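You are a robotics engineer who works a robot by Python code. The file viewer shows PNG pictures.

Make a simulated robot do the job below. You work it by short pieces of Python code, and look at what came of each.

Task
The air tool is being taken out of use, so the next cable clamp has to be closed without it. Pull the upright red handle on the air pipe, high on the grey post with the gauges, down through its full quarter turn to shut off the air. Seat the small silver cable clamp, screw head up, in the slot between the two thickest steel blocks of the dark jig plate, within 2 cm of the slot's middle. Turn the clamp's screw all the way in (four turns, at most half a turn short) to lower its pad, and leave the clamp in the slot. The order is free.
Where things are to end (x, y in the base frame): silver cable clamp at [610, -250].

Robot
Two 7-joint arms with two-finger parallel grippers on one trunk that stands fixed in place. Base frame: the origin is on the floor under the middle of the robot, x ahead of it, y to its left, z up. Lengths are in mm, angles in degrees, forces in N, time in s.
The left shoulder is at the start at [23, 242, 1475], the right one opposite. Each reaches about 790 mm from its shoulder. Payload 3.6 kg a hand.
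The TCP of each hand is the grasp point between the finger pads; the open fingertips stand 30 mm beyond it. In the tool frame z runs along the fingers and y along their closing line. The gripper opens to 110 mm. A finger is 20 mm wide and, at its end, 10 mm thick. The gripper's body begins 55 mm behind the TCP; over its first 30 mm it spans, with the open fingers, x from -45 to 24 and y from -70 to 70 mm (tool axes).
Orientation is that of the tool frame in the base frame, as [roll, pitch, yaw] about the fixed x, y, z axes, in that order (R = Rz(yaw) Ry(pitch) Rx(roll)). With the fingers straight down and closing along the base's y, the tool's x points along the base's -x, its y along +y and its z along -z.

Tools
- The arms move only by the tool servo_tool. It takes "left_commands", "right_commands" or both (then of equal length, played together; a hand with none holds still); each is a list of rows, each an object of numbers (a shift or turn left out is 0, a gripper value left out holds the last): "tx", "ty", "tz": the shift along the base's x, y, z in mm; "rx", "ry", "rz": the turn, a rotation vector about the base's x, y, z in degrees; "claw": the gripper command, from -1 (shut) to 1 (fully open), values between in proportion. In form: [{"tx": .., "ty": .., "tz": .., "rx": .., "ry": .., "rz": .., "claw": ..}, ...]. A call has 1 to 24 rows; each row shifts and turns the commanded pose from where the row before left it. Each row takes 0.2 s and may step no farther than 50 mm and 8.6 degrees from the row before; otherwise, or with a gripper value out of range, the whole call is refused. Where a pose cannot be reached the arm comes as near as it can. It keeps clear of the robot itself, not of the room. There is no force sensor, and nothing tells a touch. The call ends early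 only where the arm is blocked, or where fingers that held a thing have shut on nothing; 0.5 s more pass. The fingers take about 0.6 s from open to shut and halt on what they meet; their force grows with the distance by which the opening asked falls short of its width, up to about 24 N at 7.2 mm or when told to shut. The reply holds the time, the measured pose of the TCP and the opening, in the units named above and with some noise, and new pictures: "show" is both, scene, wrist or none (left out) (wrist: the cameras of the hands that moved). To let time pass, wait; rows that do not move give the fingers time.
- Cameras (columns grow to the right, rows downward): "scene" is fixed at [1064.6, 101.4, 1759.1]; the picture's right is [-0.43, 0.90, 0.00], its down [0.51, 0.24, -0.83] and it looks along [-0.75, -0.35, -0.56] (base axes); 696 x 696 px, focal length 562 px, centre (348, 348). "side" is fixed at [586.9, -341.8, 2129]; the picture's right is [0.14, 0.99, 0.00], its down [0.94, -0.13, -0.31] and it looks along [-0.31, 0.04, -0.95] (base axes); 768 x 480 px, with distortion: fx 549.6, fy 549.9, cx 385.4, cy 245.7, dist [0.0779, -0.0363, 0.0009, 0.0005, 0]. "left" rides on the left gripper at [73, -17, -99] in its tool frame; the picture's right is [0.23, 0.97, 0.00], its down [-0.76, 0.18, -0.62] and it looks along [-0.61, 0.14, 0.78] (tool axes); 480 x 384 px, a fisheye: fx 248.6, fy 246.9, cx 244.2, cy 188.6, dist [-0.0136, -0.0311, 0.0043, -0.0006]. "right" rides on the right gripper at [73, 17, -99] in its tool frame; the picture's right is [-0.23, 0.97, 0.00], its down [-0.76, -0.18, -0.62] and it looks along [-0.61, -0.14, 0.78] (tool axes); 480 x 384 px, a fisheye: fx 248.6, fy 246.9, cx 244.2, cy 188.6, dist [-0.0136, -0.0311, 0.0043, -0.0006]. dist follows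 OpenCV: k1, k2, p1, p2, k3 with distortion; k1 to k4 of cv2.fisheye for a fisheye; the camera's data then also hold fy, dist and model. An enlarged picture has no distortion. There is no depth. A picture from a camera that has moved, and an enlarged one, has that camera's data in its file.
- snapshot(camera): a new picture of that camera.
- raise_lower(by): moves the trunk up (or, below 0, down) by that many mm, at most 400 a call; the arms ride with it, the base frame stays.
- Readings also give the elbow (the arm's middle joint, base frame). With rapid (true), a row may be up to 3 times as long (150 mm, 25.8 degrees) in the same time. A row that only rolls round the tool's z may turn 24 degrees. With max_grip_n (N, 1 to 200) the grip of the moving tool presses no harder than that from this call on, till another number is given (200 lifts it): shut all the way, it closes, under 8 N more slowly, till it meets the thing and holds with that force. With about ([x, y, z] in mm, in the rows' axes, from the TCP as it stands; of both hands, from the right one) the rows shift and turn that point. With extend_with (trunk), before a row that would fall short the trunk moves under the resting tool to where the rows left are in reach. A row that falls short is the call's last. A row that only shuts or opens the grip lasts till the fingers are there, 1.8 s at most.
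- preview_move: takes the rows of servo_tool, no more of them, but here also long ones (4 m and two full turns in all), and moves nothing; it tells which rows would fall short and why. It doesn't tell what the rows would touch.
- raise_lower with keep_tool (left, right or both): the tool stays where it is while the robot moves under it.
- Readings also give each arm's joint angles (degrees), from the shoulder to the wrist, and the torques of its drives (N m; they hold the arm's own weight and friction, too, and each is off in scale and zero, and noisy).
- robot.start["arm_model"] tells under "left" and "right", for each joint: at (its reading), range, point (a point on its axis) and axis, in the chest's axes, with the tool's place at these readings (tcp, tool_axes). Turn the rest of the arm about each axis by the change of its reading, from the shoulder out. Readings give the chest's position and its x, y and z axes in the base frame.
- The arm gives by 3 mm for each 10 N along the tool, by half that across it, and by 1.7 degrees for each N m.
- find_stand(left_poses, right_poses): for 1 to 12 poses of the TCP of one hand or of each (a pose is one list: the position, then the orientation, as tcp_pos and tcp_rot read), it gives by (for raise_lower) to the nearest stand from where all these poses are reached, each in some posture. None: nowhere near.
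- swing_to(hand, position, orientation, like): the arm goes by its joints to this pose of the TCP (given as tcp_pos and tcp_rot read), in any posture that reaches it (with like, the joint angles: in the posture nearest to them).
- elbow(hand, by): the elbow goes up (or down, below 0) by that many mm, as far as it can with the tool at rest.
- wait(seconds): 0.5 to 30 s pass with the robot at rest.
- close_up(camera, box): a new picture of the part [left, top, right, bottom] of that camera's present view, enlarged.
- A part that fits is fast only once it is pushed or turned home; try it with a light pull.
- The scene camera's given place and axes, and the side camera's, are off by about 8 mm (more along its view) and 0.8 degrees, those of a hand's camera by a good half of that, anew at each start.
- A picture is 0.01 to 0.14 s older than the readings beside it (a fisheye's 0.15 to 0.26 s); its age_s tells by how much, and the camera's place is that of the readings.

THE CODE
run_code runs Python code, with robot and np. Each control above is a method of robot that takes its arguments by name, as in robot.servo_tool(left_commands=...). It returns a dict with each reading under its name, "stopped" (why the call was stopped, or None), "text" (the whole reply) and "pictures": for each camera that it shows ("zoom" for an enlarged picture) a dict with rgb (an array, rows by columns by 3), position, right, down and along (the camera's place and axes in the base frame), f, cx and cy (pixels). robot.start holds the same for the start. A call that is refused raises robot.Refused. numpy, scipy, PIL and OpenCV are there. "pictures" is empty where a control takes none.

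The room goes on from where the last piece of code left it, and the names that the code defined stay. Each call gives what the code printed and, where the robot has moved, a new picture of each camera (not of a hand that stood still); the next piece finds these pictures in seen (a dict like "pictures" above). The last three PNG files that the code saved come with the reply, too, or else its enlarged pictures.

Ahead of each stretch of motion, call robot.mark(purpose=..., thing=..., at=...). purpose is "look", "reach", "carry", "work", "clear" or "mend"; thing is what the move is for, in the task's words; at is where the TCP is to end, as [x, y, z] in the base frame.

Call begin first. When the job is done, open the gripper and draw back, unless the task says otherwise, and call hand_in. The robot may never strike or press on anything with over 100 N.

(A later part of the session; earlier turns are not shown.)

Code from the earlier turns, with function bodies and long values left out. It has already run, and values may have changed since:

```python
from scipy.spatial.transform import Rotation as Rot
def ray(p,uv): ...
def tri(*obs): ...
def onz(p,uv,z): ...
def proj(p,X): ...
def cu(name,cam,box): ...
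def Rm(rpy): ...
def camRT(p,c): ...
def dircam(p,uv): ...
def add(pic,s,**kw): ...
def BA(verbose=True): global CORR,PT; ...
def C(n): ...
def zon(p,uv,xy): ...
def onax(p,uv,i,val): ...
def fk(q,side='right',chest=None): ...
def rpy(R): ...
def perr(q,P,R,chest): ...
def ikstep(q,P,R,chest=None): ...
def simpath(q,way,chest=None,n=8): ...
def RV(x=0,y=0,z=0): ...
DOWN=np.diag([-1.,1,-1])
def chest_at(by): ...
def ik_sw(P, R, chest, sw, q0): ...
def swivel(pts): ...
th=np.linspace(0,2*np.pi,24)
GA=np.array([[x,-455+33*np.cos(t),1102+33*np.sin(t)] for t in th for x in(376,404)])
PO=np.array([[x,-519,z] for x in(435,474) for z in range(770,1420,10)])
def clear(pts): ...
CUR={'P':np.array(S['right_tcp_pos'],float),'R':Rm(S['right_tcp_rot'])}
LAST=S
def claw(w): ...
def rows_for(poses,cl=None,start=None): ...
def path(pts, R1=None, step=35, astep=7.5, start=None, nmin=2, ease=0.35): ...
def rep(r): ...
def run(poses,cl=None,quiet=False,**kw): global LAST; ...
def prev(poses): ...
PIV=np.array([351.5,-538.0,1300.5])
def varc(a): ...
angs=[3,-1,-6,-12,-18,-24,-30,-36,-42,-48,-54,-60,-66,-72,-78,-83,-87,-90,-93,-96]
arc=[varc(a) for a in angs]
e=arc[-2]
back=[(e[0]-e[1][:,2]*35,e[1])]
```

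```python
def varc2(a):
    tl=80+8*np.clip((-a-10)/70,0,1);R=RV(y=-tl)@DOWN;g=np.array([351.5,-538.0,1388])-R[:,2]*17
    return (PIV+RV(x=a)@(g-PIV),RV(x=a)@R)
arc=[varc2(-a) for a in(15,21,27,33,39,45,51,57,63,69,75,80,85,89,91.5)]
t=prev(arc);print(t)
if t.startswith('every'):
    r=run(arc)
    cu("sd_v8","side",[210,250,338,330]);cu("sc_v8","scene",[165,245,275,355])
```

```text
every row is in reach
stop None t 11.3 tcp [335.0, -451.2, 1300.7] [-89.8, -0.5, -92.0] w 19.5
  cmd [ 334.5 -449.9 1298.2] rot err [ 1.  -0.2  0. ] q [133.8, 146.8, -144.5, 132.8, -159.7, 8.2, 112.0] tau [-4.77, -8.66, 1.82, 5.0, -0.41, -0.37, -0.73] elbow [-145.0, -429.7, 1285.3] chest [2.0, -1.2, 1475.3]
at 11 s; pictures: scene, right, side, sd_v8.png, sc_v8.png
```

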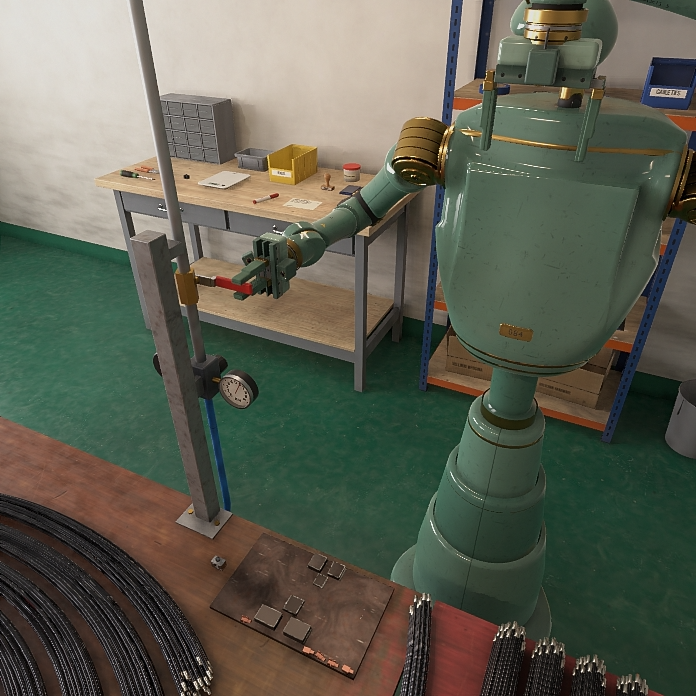

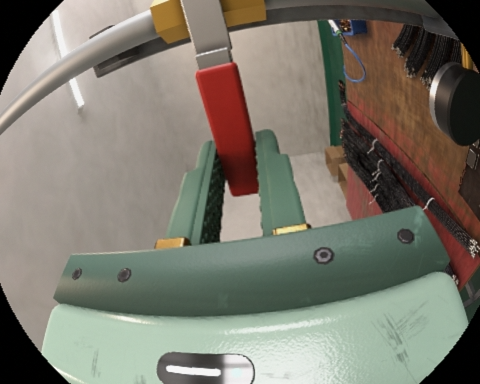

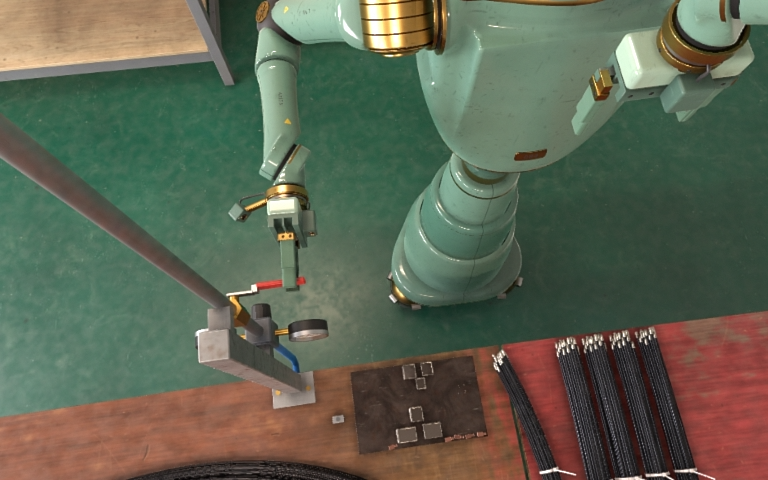

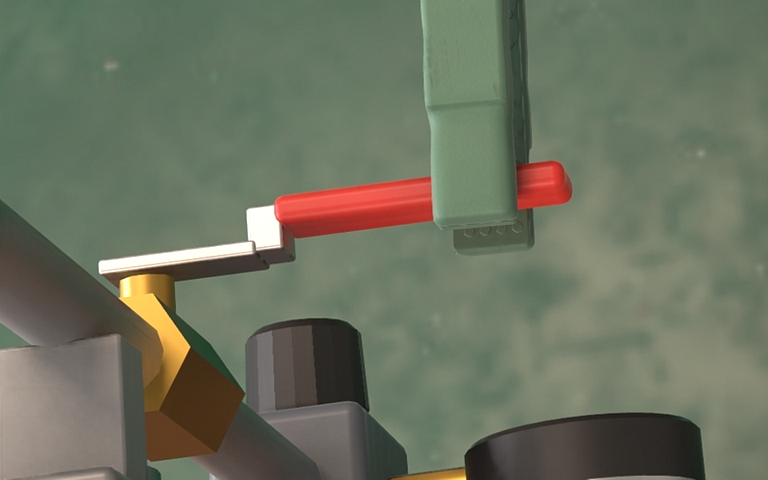

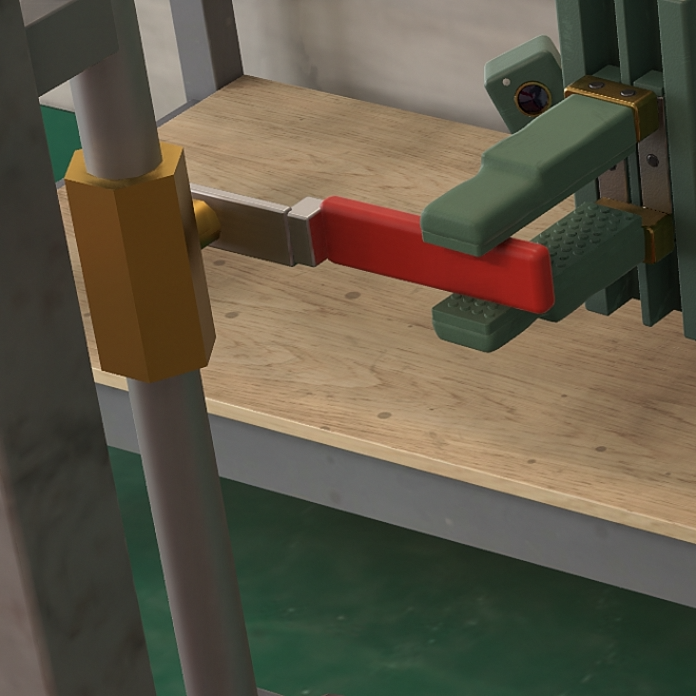

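```python
a=C('sc_v8');b=C('sd_v8')
e1=onax(a,(210,246),0,361.5);e2=onax(a,(292,265),0,361.5);print(e1,e2)
e1=onax(a,(335,262),0,355);e2=onax(a,(538,313),0,355);print(e1,e2,np.degrees(np.arctan2(e2[2]-e1[2],e2[1]-e1[1])))
print('tip',tri((a,(546,280)),(b,(567,183))))
Rp=RV(z=90)@DOWN
P0,R0=CUR['P'],CUR['R']
out=[(P0+[0,0,1.5],R0),(P0+[-4,8,2],R0),(P0+[-8,24,2],R0),(P0+[-6,46,2],R0)]
print(prev(out))
for c1 in([340,-330,1300],[380,-340,1300]):
  for z in(1300,1400):
    p=path([c1,[480,-255,z],[572,-250,z]],Rp,start=out[-1],astep=8)
    print(c1,z,len(p),prev(out+p))
p=path([[380,-340,1300],[480,-255,1300],[572,-250,1300]],Rp,start=out[-1],astep=8)
q=simpath(LAST['right_joint angles'],(out+p)[1::2],n=3)
```

```text
[ 361.5  -537.81 1291.8 ] [ 361.5  -508.95 1292.23]
[ 355.   -498.88 1292.39] [ 355.   -430.41 1292.01] -0.31464890212363905
tip (array([ 351.33, -429.23, 1300.79]), [0.01, 0.01])
right hand would fall short: row 3, 4 (row 3: joint 2, 3, 5 at its end (1 is at the shoulder); short by 19.0 mm and 0.0 degrees; another posture of the arm reaches the last pose; with extend_with the robot looks for a place from which the rows are in reach)
[340, -330, 1300] 1300 16 right hand would fall short: row 3, 4, 8, 9, 10, 11, 12, 13, 14, 15, 16, 17 (row 3: joint 2, 3, 5 at its end (1 is at the shoulder); short by 19.0 mm and 0.0 degrees; another posture of the arm reaches the last pose; with extend_with the robot looks for a place from which the rows are in reach)
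[340, -330, 1300] 1400 16 right hand would fall short: row 3, 4, 8, 9, 10, 11, 12, 13, 14 (row 3: joint 2, 3, 5 at its end (1 is at the shoulder); short by 19.0 mm and 0.0 degrees; another posture of the arm reaches the last pose; with extend_with the robot looks for a place from which the rows are in reach)
[380, -340, 1300] 1300 16 right hand would fall short: row 3, 4, 8, 9, 10, 11, 12, 13, 14, 15, 16 (row 3: joint 2, 3, 5 at its end (1 is at the shoulder); short by 19.0 mm and 0.0 degrees; another posture of the arm reaches the last pose; with extend_with the robot looks for a place from which the rows are in reach)
[380, -340, 1300] 1400 16 right hand would fall short: row 3, 4, 8, 9, 10, 11, 12 (row 3: joint 2, 3, 5 at its end (1 is at the shoulder); short by 19.0 mm and 0.0 degrees; another posture of the arm reaches the last pose; with extend_with the robot looks for a place from which the rows are in reach)
[ 331. -442. 1300.] [ 133.  147. -145.  134. -164.    9.  115.] 1.8 elbow [-148. -426. 1288.]
[ 329. -404. 1300.] [ 133.  147. -147.  139. -164.   13.  112.] 16.6 elbow [-148. -425. 1288.]
[ 343. -387. 1300.] [ 137.  147. -147.  144. -163.   32.  102.] 16.5 elbow [-133. -425. 1275.]
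[ 364. -365. 1300.] [ 149.  147. -147.  144. -156.   55.   86.] 30.7 elbow [ -89. -425. 1247.]
[ 395. -336. 1300.] [ 163.  147. -147.  144. -157.   84.   74.] 62.0 elbow [ -30. -425. 1227.]
[ 435. -305. 1300.] [ 170.  147. -147.  142. -158.  101.   67.] 115.5 elbow [   0. -425. 1223.]
[ 479. -278. 1300.] [ 113.   57. -120.  117. -133.   72.  137.] 135.9 elbow [ 203. -490. 1536.]
[ 518. -261. 1300.] [ 110.   46. -117.   98. -114.   77.  121.] 0.0 elbow [ 249. -447. 1544.]
[ 548. -253. 1300.] [ 107.   36. -116.   79. -103.   85.  105.] 0.0 elbow [ 282. -404. 1542.]
[ 572. -250. 1300.] [ 104.   27. -117.   60.  -97.   95.   89.] 0.0 elbow [ 307. -359. 1533.]
at 11 s; pictures: scene, side
```

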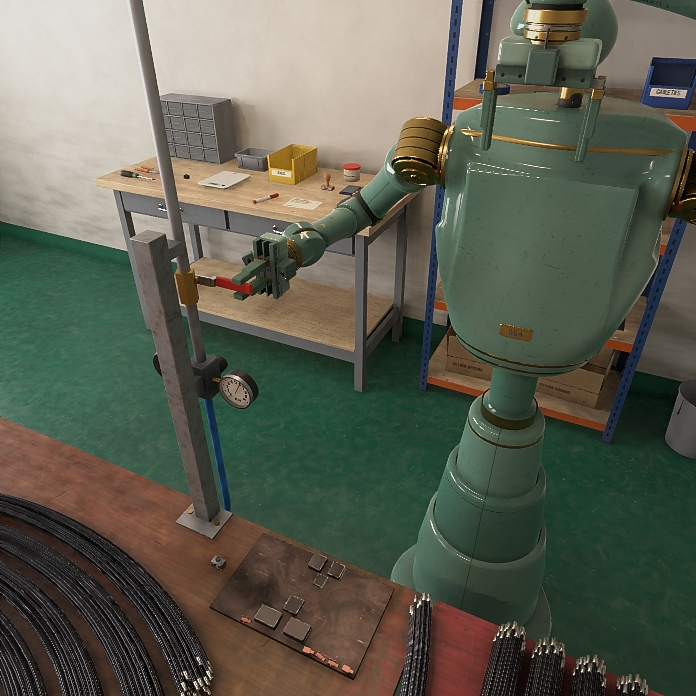

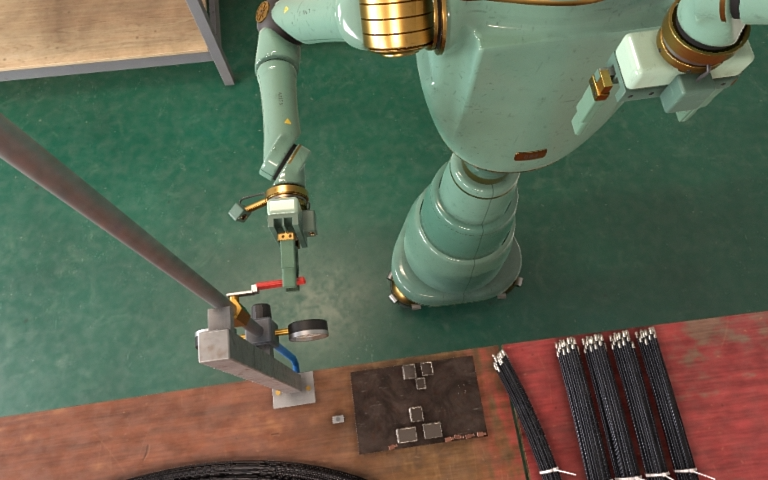

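```python
def handpts(w):
    L=[]
    for s in(-1,1):
        for z in np.linspace(-55,25,9):
            for x in(-4,4): L.append([x,s*(w/2+6),z,7])
    for y in np.linspace(-45,45,5):
        for z in(-78,-95): L.append([0,y,z,33])
    L+=[[-32,0,-75,24],[73,17,-99,23],[55,10,-120,15],[0,0,-130,40],[0,0,-190,60]]
    return np.array(L,float)
ENV=np.array([[351.5,y,1300.5,11] for y in np.linspace(-540,-435,16)]+[[388,-538,z,18] for z in range(1100,1900,15)]+[[454,-538.5,z,28] for z in range(770,1420,15)]
  +[[390,-455+22*np.cos(t),1102+22*np.sin(t),17] for t in th]+[[340,-538,1104,22]]+[[390,-530,z,15] for z in range(760,1080,20)])
def envclear(P,R,w,pts=None):
    H=handpts(w);X=P+H[:,:3]@R.T
    d=(np.linalg.norm(X[:,None]-ENV[None,:,:3],axis=2)-H[:,3:]-ENV[None,:,3]).min()
    if pts is None: return round(d)
    L=np.concatenate([np.linspace(pts[1],pts[3],20),np.linspace(pts[3],pts[4],8),np.linspace(pts[4],pts[5],20)])
    return round(d),round((np.linalg.norm(L[:,None]-ENV[None,:,:3],axis=2)-45-ENV[None,:,3]).min())
def check(poses,w,chest=None,q=None,show=True):
    q=LAST['right_joint angles'] if q is None else q
    chest=chest or (LAST['chest position'],LAST['chest axes'])
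    for P,R in poses:
        q,e=ikstep(q,P,R,chest);pts=fk(q,chest=chest)[2]
        if show: print(P.round(0),q.round(0),round(e,1),'sw',round(swivel(pts)),envclear(P,R,w,pts))
    return q
def bez(cp,t):
    c=np.array(cp,float)
    while len(c)>1: c=c[:-1]*(1-t)+c[1:]*t
    return c[0]
P0=CUR['P']+[0,0,2];R0=CUR['R'];W0=P0-190*R0[:,2]
rv=Rot.from_matrix(Rp@R0.T).as_rotvec()
n=22;out=[(P0,R0)]
for k in range(1,n+1):
    t=k/n;s=t-.35*np.sin(2*np.pi*t)/(2*np.pi)
    W=bez([W0,W0+[0,-10,0],[250,-440,1420],[400,-290,1490],[572,-250,1490]],s)
    g=bez([[0],[0],[.45],[.95],[1]],s)[0];psi=bez([[0],[36],[36],[10],[0]],s)[0]
    R=RV(z=psi)@Rot.from_rotvec(rv*g).as_matrix()@R0
    out.append((W+190*R[:,2],R))
rows=rows_for(out)
print([round(np.linalg.norm([r['tx'],r['ty'],r['tz']])) for r in rows],[round(np.linalg.norm([r['rx'],r['ry'],r['rz']]),1) for r in rows])
check(out,55)
print(prev(out))
```

```text
[2, 13, 12, 12, 12, 12, 13, 13, 14, 15, 15, 15, 15, 15, 16, 17, 18, 19, 19, 19, 18, 18, 19] [np.float64(0.0), np.float64(4.1), np.float64(3.9), np.float64(3.9), np.float64(4.0), np.float64(4.3), np.float64(4.6), np.float64(5.2), np.float64(5.9), np.float64(6.7), np.float64(7.4), np.float64(8.0), np.float64(8.2), np.float64(8.1), np.float64(7.7), np.float64(6.9), np.float64(6.0), np.float64(5.0), np.float64(4.0), np.float64(3.2), np.float64(2.5), np.float64(1.9), np.float64(1.5)]
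[ 335. -450. 1300.] [ 134.  147. -145.  133. -160.    9.  111.] 0.0 sw -25 (15, 151)
[ 335. -437. 1300.] [ 131.  143. -145.  133. -158.    5.  113.] 0.0 sw -20 (15, 150)
[ 336. -425. 1300.] [ 129.  140. -145.  133. -156.    2.  115.] 0.0 sw -16 (16, 149)
[ 337. -413. 1299.] [ 126.  136. -145.  133. -155.    0.  116.] 0.0 sw -12 (20, 146)
[ 339. -402. 1298.] [ 124.  132. -144.  133. -153.   -1.  117.] 0.0 sw -8 (27, 141)
[ 343. -390. 1297.] [ 121.  127. -143.  133. -152.   -0.  119.] 0.0 sw -4 (34, 134)
[ 348. -379. 1295.] [ 118.  122. -141.  134. -151.    2.  119.] 0.0 sw -1 (38, 125)
[ 356. -368. 1292.] [ 115.  117. -138.  134. -150.    5.  120.] 0.0 sw 2 (26, 115)
[ 366. -359. 1288.] [ 111.  110. -134.  134. -147.   11.  119.] 0.0 sw 5 (13, 102)
[ 377. -351. 1284.] [ 107.  104. -128.  134. -142.   19.  115.] 0.0 sw 7 (0, 91)
[ 390. -344. 1280.] [ 107.   98. -125.  133. -137.   29.  111.] 0.0 sw 7 (-8, 82)
[ 404. -339. 1277.] [ 108.   92. -123.  131. -134.   40.  109.] 0.0 sw 7 (-2, 79)
[ 418. -333. 1276.] [ 110.   84. -122.  128. -130.   50.  108.] 0.0 sw 8 (14, 86)
[ 432. -327. 1276.] [ 112.   76. -122.  123. -126.   59.  108.] 0.0 sw 10 (35, 99)
[ 445. -319. 1279.] [ 113.   69. -121.  118. -121.   66.  107.] 0.0 sw 12 (57, 88)
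[ 459. -309. 1282.] [ 113.   62. -121.  112. -116.   72.  106.] 0.0 sw 15 (80, 78)
[ 474. -299. 1287.] [ 113.   55. -120.  105. -111.   77.  105.] 0.0 sw 17 (103, 71)
[ 489. -289. 1291.] [ 112.   49. -120.   98. -107.   81.  103.] 0.0 sw 19 (123, 72)
[ 505. -279. 1294.] [ 111.   44. -119.   91. -103.   84.  101.] 0.0 sw 20 (136, 79)
[ 521. -270. 1297.] [ 110.   40. -119.   83. -101.   87.   99.] 0.0 sw 22 (150, 88)
[ 537. -262. 1299.] [ 108.   35. -118.   76.  -99.   90.   96.] 0.0 sw 23 (162, 100)
[ 554. -255. 1300.] [ 107.   31. -118.   68.  -97.   92.   93.] 0.0 sw 24 (175, 114)
[ 572. -250. 1300.] [ 105.   26. -118.   59.  -96.   94.   89.] 0.0 sw 25 (187, 130)
every row is in reach
at 11 s; pictures: scene, side
```

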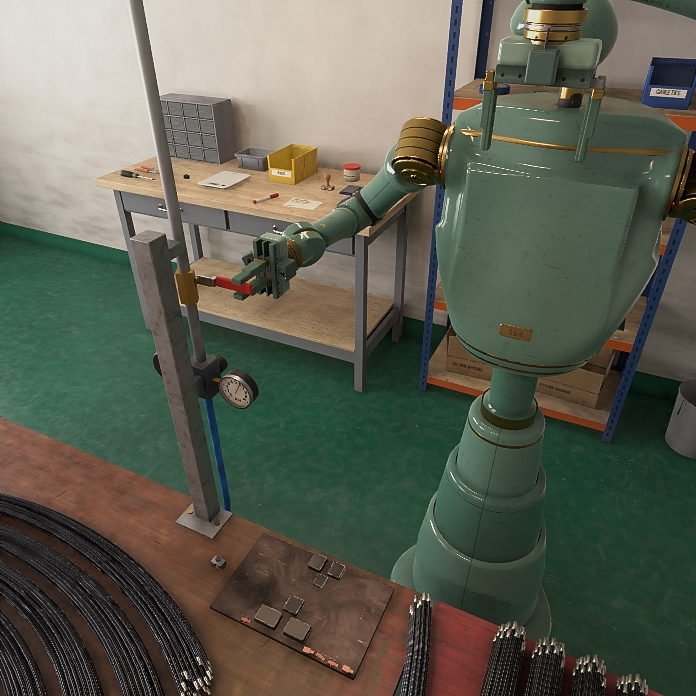

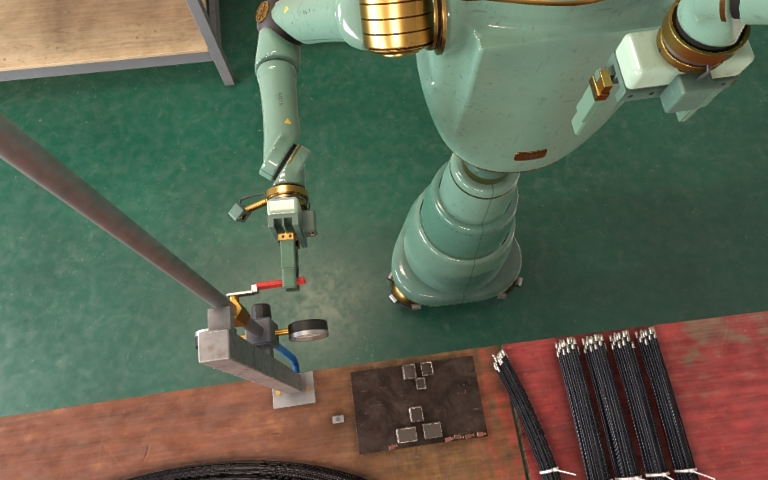

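```python
n=21;out=[(P0,R0)]
for k in range(1,n+1):
    t=k/n;s=t-.3*np.sin(2*np.pi*t)/(2*np.pi)
    W=bez([W0,W0+[0,-10,25],[215,-420,1530],[370,-270,1600],[572,-250,1600]],s)
    g=bez([[0],[0.06],[.5],[.95],[1]],s)[0];psi=bez([[0],[36],[48],[10],[0]],s)[0]
    R=RV(z=psi)@Rot.from_rotvec(rv*g).as_matrix()@R0
    out.append((W+190*R[:,2],R))
rows=rows_for(out)
print([round(np.linalg.norm([r['tx'],r['ty'],r['tz']])) for r in rows],[round(float(np.linalg.norm([r['rx'],r['ry'],r['rz']])),1) for r in rows])
check(out,55)
print(prev(out))
```

```text
[2, 15, 15, 15, 15, 15, 15, 15, 14, 14, 15, 16, 18, 19, 20, 21, 22, 22, 23, 23, 23, 24] [0.0, 4.8, 4.7, 4.8, 5.0, 5.3, 5.7, 6.1, 6.6, 7.1, 7.6, 7.9, 8.0, 7.8, 7.3, 6.5, 5.6, 4.7, 3.8, 3.0, 2.3, 1.7]
[ 335. -450. 1300.] [ 134.  147. -145.  133. -160.    9.  111.] 0.0 sw -25 (15, 151)
[ 335. -435. 1302.] [ 130.  142. -144.  133. -158.    6.  113.] 0.0 sw -19 (15, 150)
[ 335. -421. 1304.] [ 127.  138. -143.  134. -155.    4.  115.] 0.0 sw -14 (15, 149)
[ 335. -407. 1307.] [ 122.  133. -142.  135. -153.    2.  117.] 0.0 sw -9 (21, 147)
[ 335. -392. 1311.] [ 117.  128. -138.  136. -151.    2.  118.] 0.0 sw -4 (30, 145)
[ 336. -377. 1315.] [ 110.  123. -132.  138. -149.    3.  120.] 0.0 sw 1 (40, 142)
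[ 338. -363. 1320.] [ 101.  117. -123.  139. -146.    5.  121.] 0.0 sw 6 (48, 139)
[ 342. -350. 1326.] [  87.  113. -108.  141. -138.    8.  118.] 0.1 sw 10 (46, 137)
[ 348. -339. 1333.] [  79.  109.  -95.  141. -124.   17.  105.] 0.1 sw 10 (49, 139)
[ 356. -329. 1340.] [  78.  105.  -87.  141. -117.   31.   98.] 0.0 sw 6 (57, 144)
[ 367. -322. 1347.] [  80.   99.  -81.  139. -117.   48.   95.] 0.0 sw 2 (69, 146)
[ 379. -317. 1356.] [  83.   91.  -78.  136. -118.   65.   93.] 0.0 sw -2 (81, 139)
[ 394. -312. 1364.] [  88.   83.  -77.  131. -120.   80.   92.] 0.0 sw -5 (94, 126)
[ 409. -306. 1373.] [  92.   75.  -78.  125. -123.   93.   91.] 0.0 sw -7 (103, 109)
[ 426. -298. 1382.] [  96.   67.  -80.  118. -124.  103.   90.] 0.0 sw -7 (115, 93)
[ 444. -290. 1390.] [ 100.   61.  -83.  110. -125.  110.   89.] 0.0 sw -6 (130, 80)
[ 463. -281. 1397.] [ 102.   54.  -86.  102. -125.  115.   88.] 0.0 sw -4 (144, 74)
[ 483. -273. 1402.] [ 103.   49.  -88.   93. -125.  119.   87.] 0.0 sw -3 (156, 76)
[ 504. -265. 1406.] [ 104.   43.  -89.   84. -125.  121.   85.] 0.0 sw -1 (169, 84)
[ 525. -259. 1408.] [ 105.   38.  -91.   75. -125.  123.   82.] 0.0 sw 0 (181, 95)
[ 548. -254. 1410.] [ 105.   32.  -92.   65. -124.  123.   79.] 0.0 sw 2 (193, 111)
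[ 572. -250. 1410.] [ 105.   26.  -94.   52. -124.  124.   74.] 0.0 sw 3 (205, 134)
every row is in reach
at 11 s; pictures: scene, side
```

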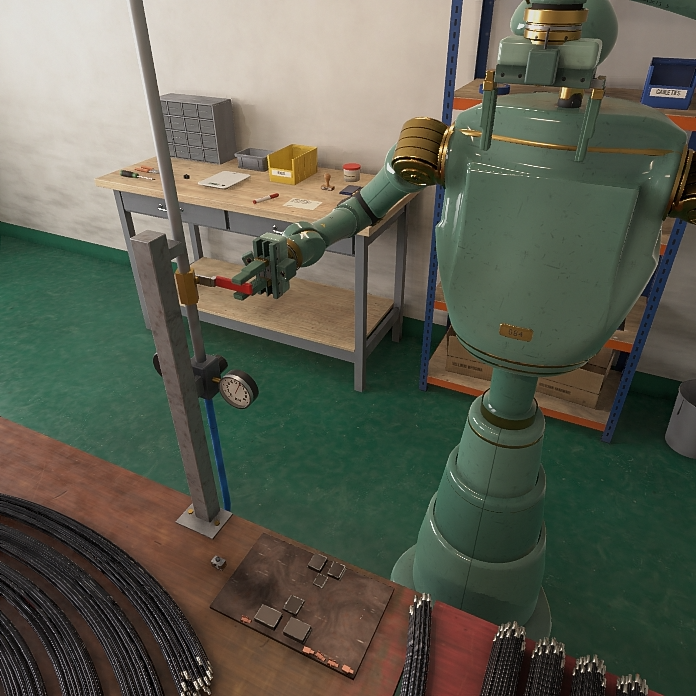

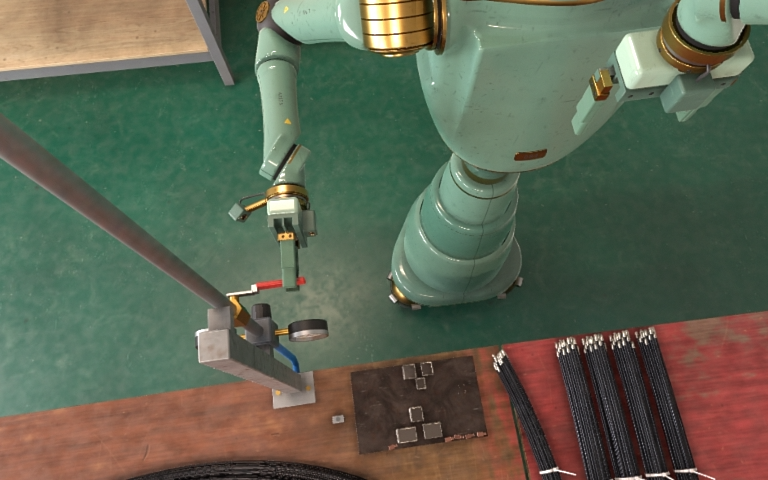

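```python
robot.mark(purpose="clear",thing="red handle",at=[572,-250,1410])
ps=[(CUR['P'],CUR['R'])]+[(out[0][0]+[0,3,0],RV(z=1)@out[0][1])]+out[1:]
cl=[claw(55)]+[None]*(len(ps)-1);cl[-6]=claw(40)
r=run(ps,cl)
print(swivel(fk(r['right_joint angles'],chest=(r['chest position'],r['chest axes']))[2]),r['trunk travel left (down, up)'],r['left_tcp_pos'])
cu("sc_v9","scene",[165,245,275,355])
```

```text
stop None t 16.7 tcp [571.4, -251.9, 1411.5] [-179.8, 0.2, -90.1] w 40.4
  cmd [ 572. -250. 1410.] rot err [ 0.2 -0.2 -0.1] q [102.6, 26.8, -88.0, 53.9, -131.0, 127.8, 72.3] tau [23.25, -0.49, 4.7, -0.06, -0.09, -0.07, -0.08] elbow [306.8, -354.3, 1535.4] chest [3.9, -2.2, 1474.9]
-2.019498050143639 [-589.0, 174.0] [284.4, -7.8, 1592.9]
at 17 s; pictures: scene, right, side, sc_v9.png
```

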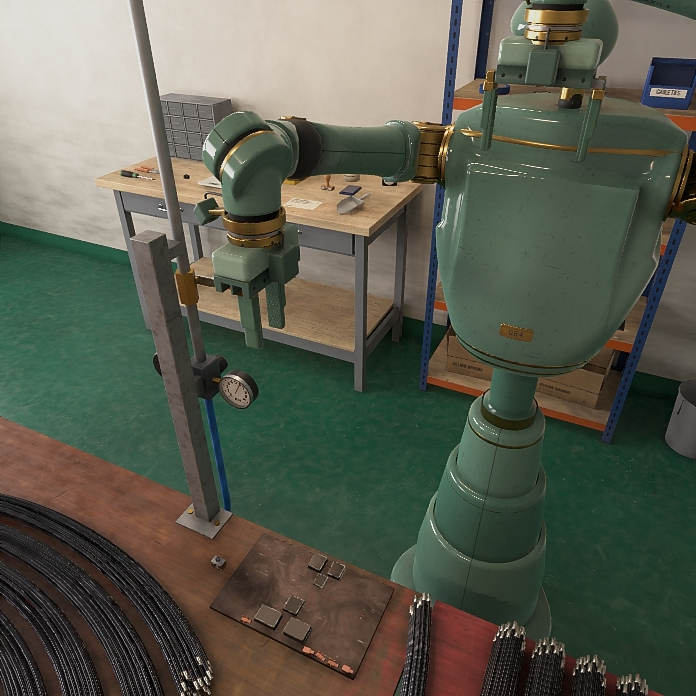

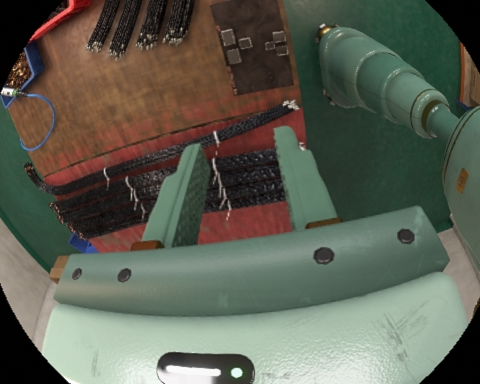

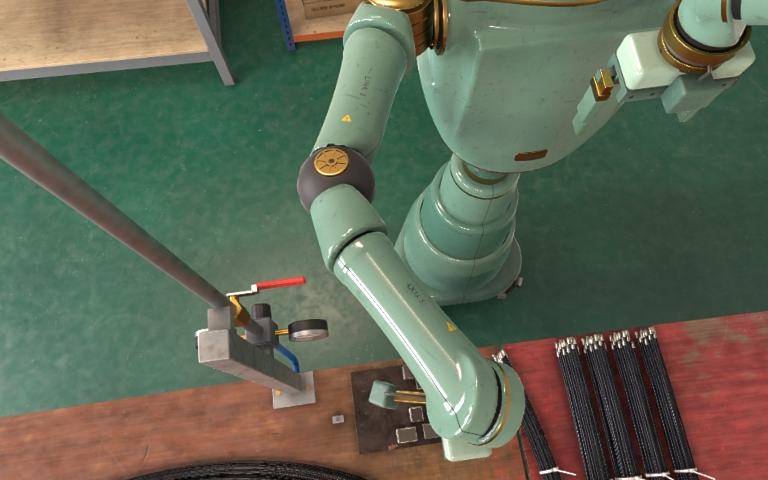

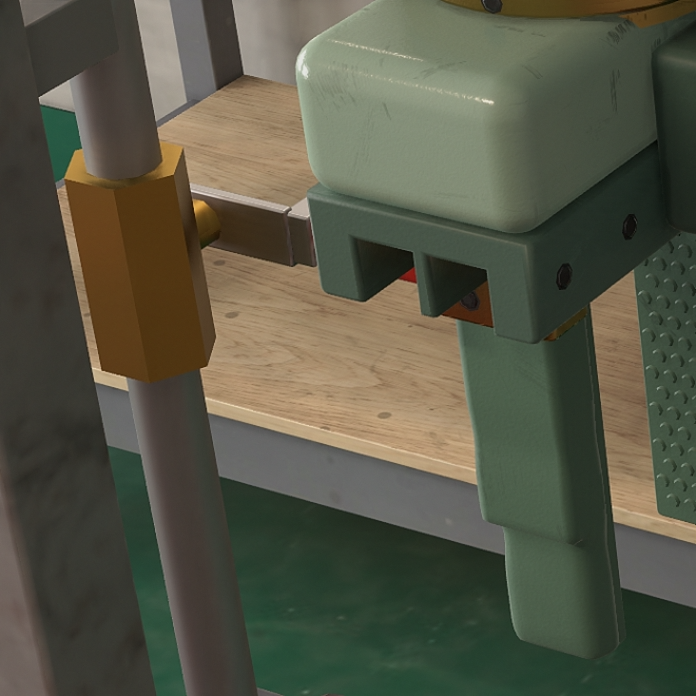

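```python
b=C('S_side')
for uv,z in[((298,185),1535),((303,205),1535),((314,230),1545),((328,268),1550),((345,288),1560),((370,315),1565),((410,365),1590)]:
    X=onz(b,uv,z);print(X,np.linalg.norm(X[:2]-[351,-429]).round(),np.linalg.norm(X[:2]-[378,-422]).round())
ch=(np.array(LAST['chest position'])+[0,0,-520],LAST['chest axes'])
st=(CUR['P']+[0,0,-520],CUR['R'])
q=check(path([[560,-400,880],[545,-438,860],[545,-438,810]],Rp,start=st),40,chest=ch)
print(fk(q,chest=ch)[2])
```

```text
[ 300.41 -401.39 1535.  ] 58.0 80.0
[ 326.71 -397.86 1535.  ] 39.0 57.0
[ 363.29 -387.32 1545.  ] 43.0 38.0
[ 411.56 -375.93 1550.  ] 81.0 57.0
[ 439.14 -359.63 1560.  ] 112.0 87.0
[ 472.65 -336.91 1565.  ] 153.0 127.0
[ 531.17 -304.95 1590.  ] 219.0 193.0
[ 570. -279.  888.] [ 103.   30.  -89.   54. -131.  128.   70.] 0.0 sw -2 (160, 31)
[ 567. -309.  885.] [ 103.   33.  -90.   55. -131.  127.   67.] 0.0 sw -2 (132, 15)
[ 563. -342.  880.] [ 103.   36.  -90.   55. -131.  127.   64.] 0.0 sw -2 (103, 4)
[ 558. -374.  874.] [ 102.   39.  -91.   54. -131.  126.   61.] 0.0 sw -2 (76, -4)
[ 554. -400.  865.] [ 102.   42.  -91.   54. -131.  125.   58.] 0.0 sw -2 (55, -5)
[ 550. -419.  854.] [ 100.   44.  -91.   54. -130.  123.   57.] 0.0 sw -2 (41, 0)
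[ 547. -430.  842.] [  99.   45.  -90.   54. -130.  121.   57.] 0.0 sw -2 (34, 8)
[ 546. -435.  830.] [  98.   46.  -90.   55. -130.  120.   58.] 0.0 sw -3 (30, 11)
[ 545. -437.  820.] [  96.   47.  -89.   55. -130.  118.   58.] 0.0 sw -3 (28, 9)
[ 545. -438.  810.] [  95.   47.  -89.   56. -129.  117.   59.] 0.0 sw -3 (28, 8)
[[  23.5  -175.6   954.95]
 [  23.52 -243.6   954.93]
 [  87.27 -312.03  959.83]
 [ 257.01 -451.81  973.44]
 [ 352.1  -466.97  981.97]
 [ 544.92 -437.89 1000.02]
 [ 544.99 -437.92  945.01]]
at 17 s; pictures: none, as the robot has not moved
```

```python
robot.mark(purpose="reach",thing="silver cable clamp",at=[545,-438,810])
r=robot.elbow(hand="right",by=-45);LAST=r;rep(r);print(r['text'][:200])
r=robot.raise_lower(by=-400);LAST=r
CUR['P']=CUR['P']+[0,0,-400];rep(r);print(r['chest axes'],r['left_tcp_pos'],r['trunk travel left (down, up)'])
print(swivel(fk(r['right_joint angles'],chest=(r['chest position'],r['chest axes']))[2]))
```

```text
stop None t 17.6 tcp [572.0, -250.6, 1410.7] [-179.8, 0.2, -90.1] w 40.4
  cmd [ 572. -250. 1410.] rot err [ 0.2 -0.2 -0.1] q [94.7, 25.6, -70.0, 54.1, -154.8, 141.2, 62.7] tau [25.05, -0.95, 4.23, 0.94, -0.07, 0.0, -0.14] elbow [315.6, -355.0, 1507.4] chest [2.9, 0.2, 1475.8]
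clock: 17.6
left_tcp_pos: [285.8, -7.9, 1593.1]
left_tcp_rot: [-179.9, -0.1, -179.8]
left_grip_width: 110.1
left_joint angles: [135.3, 9.8, -84.0, 87.4, -91.6, 129.0, -140.8]
left_joint torques: [8.65
stop the arm was blocked; the commanded pose is now the measured one t 22.4 tcp [574.1, -250.2, 1066.7] [180.0, 0.2, -90.0] w 40.4
  cmd [ 572. -250. 1010.] rot err [0.2 0.  0. ] q [108.8, 38.3, -80.1, 79.0, -136.0, 133.6, 82.3] tau [21.99, -0.32, 5.62, 0.08, -0.01, 0.03, -0.05] elbow [348.5, -411.9, 1182.5] chest [69.2, -0.7, 1142.9]
[[0.9815, 0.0, -0.1915], [0.0, 1.0, 0.0], [0.1915, 0.0, 0.9815]] [291.5, -6.5, 1250.2] [-254.0, 509.0]
-7.974003488743164
at 22 s; pictures: scene, right, left, side
```

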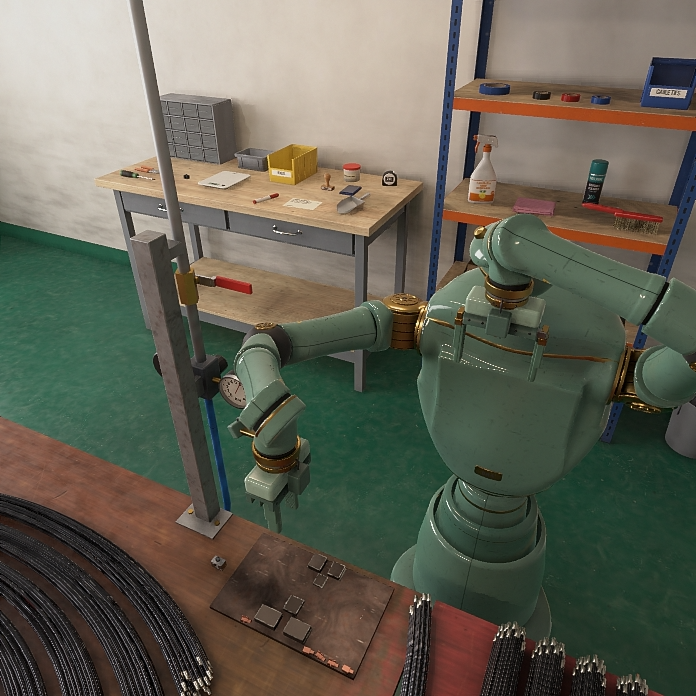

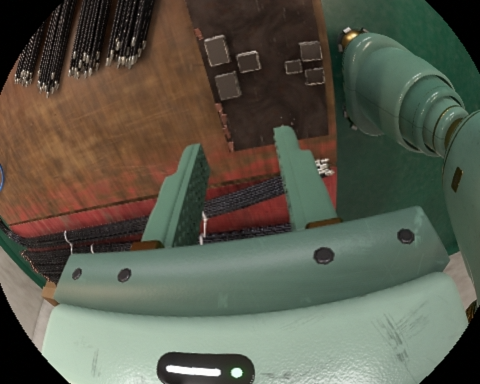

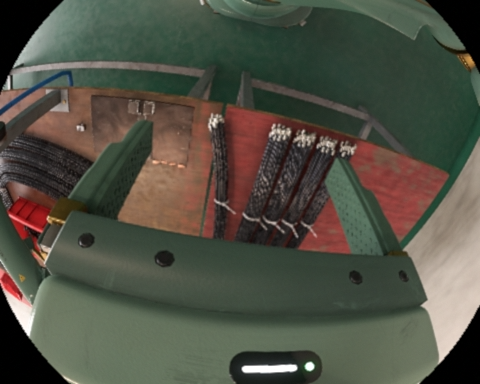

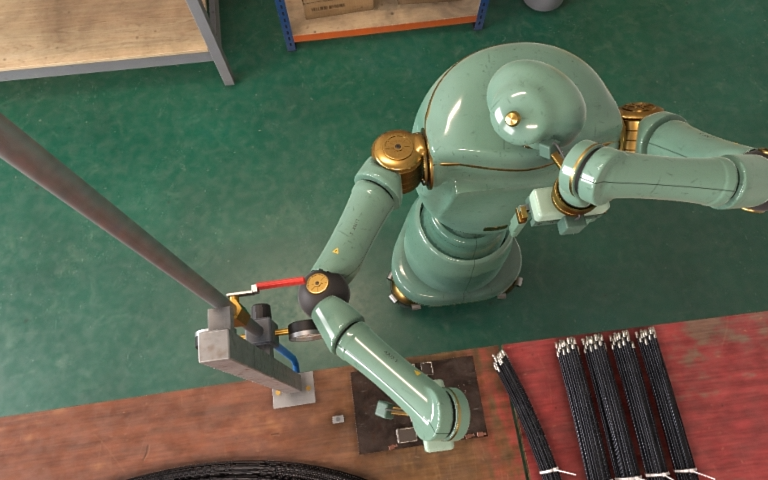

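```python
print(LAST['text'])
CUR['P'],CUR['R']=np.array(LAST['right_tcp_pos']),Rm(LAST['right_tcp_rot'])
cu("sc_v10","scene",[165,245,275,355]);cu("sc_g","scene",[195,315,305,425]);cu("sd_g","side",[240,255,400,355])
ch=(LAST['chest position'],LAST['chest axes'])
pts=fk(LAST['right_joint angles'],chest=ch)[2];print(pts,clear(pts))
```

```text
clock: 22.4
left_tcp_pos: [291.5, -6.5, 1250.2]
left_tcp_rot: [-179.8, -0.4, -179.8]
left_grip_width: 110.1
left_joint angles: [145.8, 10.6, -77.0, 97.2, -86.6, 126.1, -127.3]
left_joint torques: [6.9, 3.19, 4.72, -4.26, 0.01, 0.07, -0.07]
left_elbow: [303.3, 269.6, 1363.3]
right_tcp_pos: [574.1, -250.2, 1066.7]
right_tcp_rot: [180.0, 0.2, -90.0]
right_grip_width: 40.4
right_joint angles: [108.8, 38.3, -80.1, 79.0, -136.0, 133.6, 82.3]
right_joint torques: [21.99, -0.32, 5.62, 0.08, -0.01, 0.03, -0.05]
right_elbow: [348.5, -411.9, 1182.5]
trunk travel left (down, up): [-254.0, 509.0]
chest position: [69.2, -0.7, 1142.9]
chest axes: [[0.9815, 0.0, -0.1915], [0.0, 1.0, 0.0], [0.1915, 0.0, 0.9815]]
stopped: the arm was blocked; the commanded pose is now the measured one
[[  88.49 -174.1  1139.44]
 [  88.51 -242.1  1139.46]
 [ 161.37 -300.09 1149.45]
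 [ 348.09 -412.92 1180.06]
 [ 433.4  -375.91 1206.48]
 [ 574.26 -250.44 1259.03]
 [ 574.36 -250.34 1204.03]] [62, 132]
at 22 s; pictures: sc_v10.png, sc_g.png, sd_g.png
```

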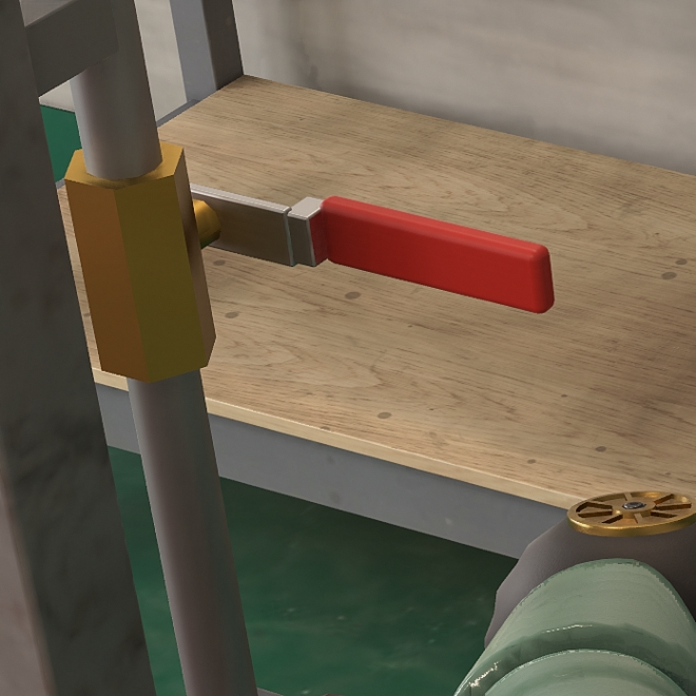

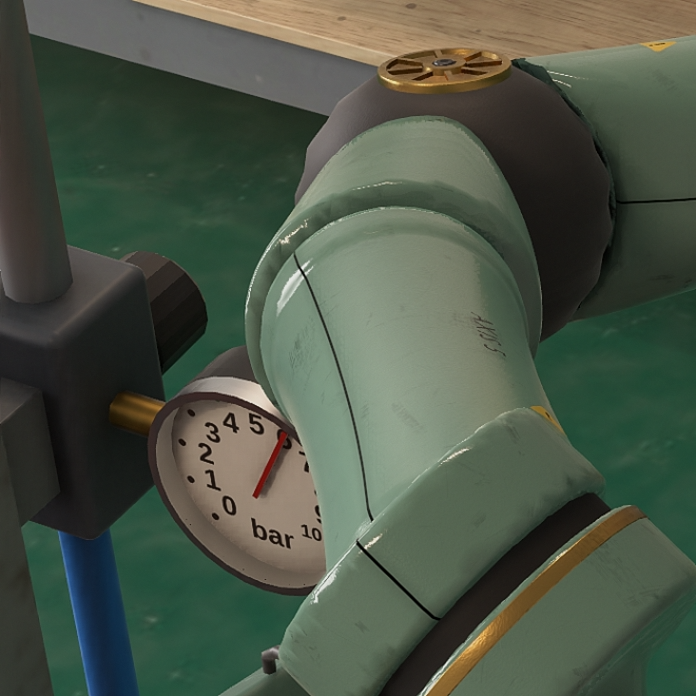

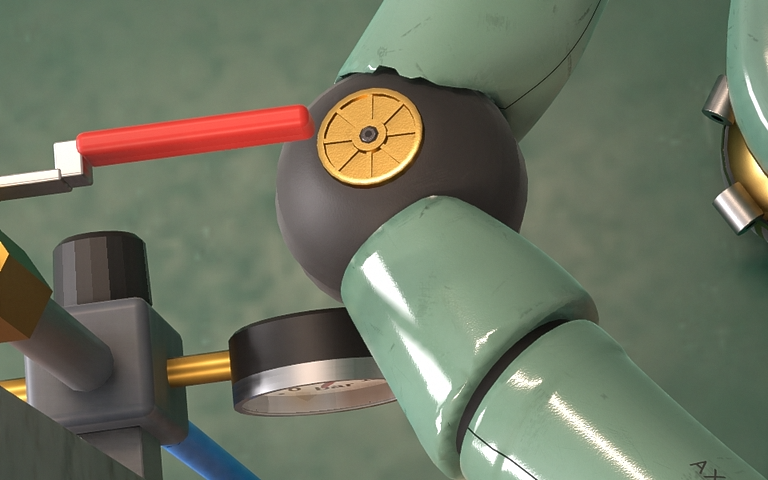

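```python
HT=np.array([[x,y,z] for x in(347,356) for y in np.linspace(-540,-429,12) for z in(1290,1311)])
KN=np.array([[x,-538+18*np.cos(t),1104+18*np.sin(t)] for t in th for x in(330,360)]+[[x,-510,z] for x in(362,416) for z in(1070,1100,1135)]+[[390,-525,z] for z in range(760,1080,20)])
def clear(pts):
    L=np.concatenate([np.linspace(pts[1],pts[3],30),np.linspace(pts[3],pts[4],10),np.linspace(pts[4],pts[5],20)])
    return [round(np.linalg.norm(L[:,None]-O[None],axis=2).min()) for O in(GA,PO,HT,KN)]
qn=np.array(LAST['right_joint angles'])
for P in ([574,-250,1067],[600,-254,950],[601,-254,860],[601,-254,815],[545,-438,850],[545,-438,810]):
    print(P)
    for br,q00 in(('+',qn),('-',np.array([100,40,-80,70,125,-120,-30]))):
      res={}
      for sws in(range(0,-121,-15),range(0,151,15)):
        q=q00
        for sw in sws:
            q,e=ik_sw(np.array(P,float),Rp,ch,sw,q)
            if e>1: break
            res[sw]=q
      for sw in sorted(res):
        if br=='+' or sw%30==0: print('   ',br,sw,res[sw].round(0),fk(res[sw],chest=ch)[2][3].round(0),clear(fk(res[sw],chest=ch)[2]))
```

```text
[574, -250, 1067]
    + -15 [ 103.   37.  -71.   79. -148.  142.   76.] [ 353. -409. 1159.] [47, 133, 127, 104]
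    + 0 [ 115.   39.  -90.   79. -125.  125.   88.] [ 343. -415. 1202.] [82, 132, 87, 118]
    + 15 [ 126.   37. -109.   79. -106.  110.   93.] [ 332. -409. 1244.] [124, 141, 51, 152]
    + 30 [ 136.   33. -127.   79.  -88.   98.   94.] [ 323. -392. 1284.] [165, 157, 43, 194]
    + 45 [ 144.   26. -142.   79.  -71.   88.   92.] [ 315. -365. 1317.] [204, 181, 71, 237]
    - 0 [ 115.   39.  -90.   79.  143. -125.   -5.] [ 343. -415. 1202.] [82, 133, 87, 118]
    - 30 [ 136.   33. -127.   79.  152.  -98.  -26.] [ 323. -392. 1284.] [165, 157, 44, 194]
[600, -254, 950]
    + -15 [  90.   36.  -71.   75. -145.  124.   84.] [ 355. -402. 1099.] [26, 137, 193, 108]
    + 0 [ 101.   37.  -90.   75. -125.  110.   93.] [ 355. -408. 1140.] [33, 132, 152, 103]
    + 15 [ 112.   36. -109.   75. -108.   97.   98.] [ 355. -402. 1181.] [65, 137, 112, 117]
    + 30 [ 121.   32. -126.   75.  -90.   85.   99.] [ 355. -386. 1219.] [103, 151, 83, 150]
    + 45 [ 128.   26. -142.   75.  -73.   75.   98.] [ 356. -361. 1252.] [140, 173, 78, 190]
    - -30 [  81.   32.  -54.   75.  119. -139.   -3.] [ 355. -386. 1060.] [51, 151, 230, 124]
    - 0 [ 101.   37.  -90.   75.  125. -110.  -17.] [ 355. -408. 1140.] [33, 132, 152, 103]
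    - 30 [ 121.   32. -126.   75.  139.  -85.  -31.] [ 355. -386. 1219.] [103, 151, 83, 150]
[601, -254, 860]
    + -30 [  72.   30.  -54.   72. -163.  123.   78.] [ 342. -380. 1017.] [85, 159, 265, 142]
    + -15 [  81.   34.  -71.   72. -144.  111.   89.] [ 348. -395. 1054.] [51, 145, 234, 117]
    + 0 [  91.   36.  -90.   72. -126.   99.   96.] [ 355. -400. 1092.] [29, 138, 199, 110]
    + 15 [ 101.   34. -108.   72. -109.   87.  101.] [ 362. -395. 1131.] [36, 141, 162, 115]
    + 30 [ 110.   31. -125.   72.  -93.   76.  103.] [ 368. -380. 1167.] [67, 152, 133, 134]
    + 45 [ 117.   25. -141.   72.  -75.   66.  102.] [ 374. -356. 1198.] [102, 173, 118, 167]
    - -120 [  61.  -15.   26.   72.   28. -148.  -51.] [ 338. -172.  963.] [244, 293, 344, 309]
    - -90 [  57.    1.    1.   72.   72. -162.  -19.] [ 332. -248.  943.] [214, 268, 335, 276]
    - -60 [  60.   17.  -25.   72.   92. -148.  -12.] [ 334. -324.  963.] [159, 208, 311, 207]
    - -30 [  72.   30.  -54.   72.  103. -123.  -16.] [ 342. -380. 1017.] [85, 159, 265, 142]
    - 0 [ 91.  36. -90.  72. 114. -99. -23.] [ 355. -400. 1092.] [29, 138, 199, 110]
    - 30 [ 110.   31. -125.   72.  130.  -76.  -34.] [ 368. -380. 1167.] [67, 152, 133, 134]
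[601, -254, 815]
    + -30 [  68.   29.  -55.   68. -161.  116.   81.] [ 337. -372.  999.] [105, 167, 280, 157]
    + -15 [  77.   33.  -72.   68. -144.  105.   90.] [ 345. -387. 1033.] [71, 152, 252, 130]
    + 0 [  86.   34.  -90.   68. -127.   93.   97.] [ 355. -392. 1069.] [44, 145, 221, 118]
    + 15 [  96.   33. -107.   68. -110.   82.  102.] [ 364. -387. 1105.] [37, 147, 190, 123]
    + 30 [ 104.   29. -124.   68.  -93.   72.  104.] [ 373. -373. 1138.] [57, 157, 163, 137]
    + 45 [ 111.   24. -140.   68.  -76.   62.  103.] [ 381. -350. 1167.] [89, 176, 148, 164]
    - -120 [  58.  -15.   27.   68.   20. -135.  -59.] [ 328. -176.  949.] [254, 292, 346, 315]
    - -90 [  54.    1.    1.   68.   57. -144.  -34.] [ 322. -247.  930.] [228, 268, 340, 276]
    - -60 [  57.   17.  -25.   68.   81. -135.  -23.] [ 325. -319.  949.] [175, 212, 320, 213]
    - -30 [  68.   29.  -55.   68.   96. -116.  -23.] [ 337. -372.  999.] [105, 167, 280, 157]
    - 0 [ 86.  34. -90.  68. 109. -93. -27.] [ 355. -392. 1069.] [44, 145, 221, 118]
    - 30 [ 104.   29. -124.   68.  126.  -72.  -36.] [ 373. -373. 1138.] [57, 157, 163, 138]
[545, -438, 850]
    + -30 [  57.   50.  -35.   77. -164.  124.   58.] [ 259. -469. 1007.] [53, 58, 278, 56]
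    + -15 [  67.   56.  -56.   77. -145.  111.   69.] [ 260. -487. 1045.] [34, 49, 251, 39]
    + 0 [  83.   59.  -81.   77. -127.   98.   78.] [ 265. -496. 1087.] [16, 44, 215, 14]
    + 15 [ 100.   59. -108.   77. -111.   85.   83.] [ 275. -494. 1128.] [3, 44, 175, 17]
    + 30 [ 114.   54. -132.   77.  -94.   73.   85.] [ 289. -482. 1167.] [7, 48, 136, 26]
    - -60 [  49.   33.   -6.   77.   94. -150.  -31.] [ 272. -410.  948.] [85, 84, 305, 94]
    - -30 [  57.   50.  -35.   77.  102. -124.  -36.] [ 259. -469. 1007.] [53, 58, 278, 56]
    - 0 [ 83.  59. -81.  77. 112. -98. -43.] [ 265. -495. 1087.] [16, 45, 215, 14]
    - 30 [ 114.   54. -132.   77.  127.  -73.  -54.] [ 289. -482. 1167.] [7, 48, 136, 26]
[545, -438, 810]
    + -30 [  53.   48.  -35.   74. -162.  117.   60.] [ 257. -461.  991.] [81, 62, 292, 61]
    + -15 [  63.   54.  -55.   74. -144.  105.   71.] [ 260. -479. 1027.] [62, 53, 269, 49]
    + 0 [  77.   57.  -79.   74. -128.   93.   78.] [ 268. -489. 1066.] [39, 47, 237, 34]
    + 15 [  93.   57. -104.   74. -111.   81.   84.] [ 280. -488. 1105.] [15, 46, 197, 20]
    + 30 [ 106.   53. -128.   74.  -95.   70.   86.] [ 295. -478. 1141.] [7, 49, 158, 30]
    + 45 [ 115.   47. -147.   73.  -78.   59.   86.] [ 313. -458. 1172.] [3, 58, 123, 46]
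    - -120 [  57.   -0.   42.   73.   22. -138.  -80.] [ 326. -259.  936.] [139, 108, 336, 162]
    - -90 [  48.   14.   18.   73.   60. -148.  -53.] [ 290. -329.  916.] [130, 103, 335, 141]
    - -60 [  46.   31.   -6.   73.   83. -138.  -42.] [ 265. -402.  936.] [111, 86, 322, 99]
    - -30 [  53.   48.  -35.   73.   96. -117.  -42.] [ 257. -461.  991.] [81, 62, 292, 61]
    - 0 [ 77.  57. -79.  73. 108. -93. -46.] [ 268. -488. 1066.] [39, 47, 237, 34]
    - 30 [ 106.   53. -128.   73.  123.  -70.  -55.] [ 295. -478. 1141.] [7, 49, 158, 30]
at 22 s; pictures: none, as the robot has not moved
```

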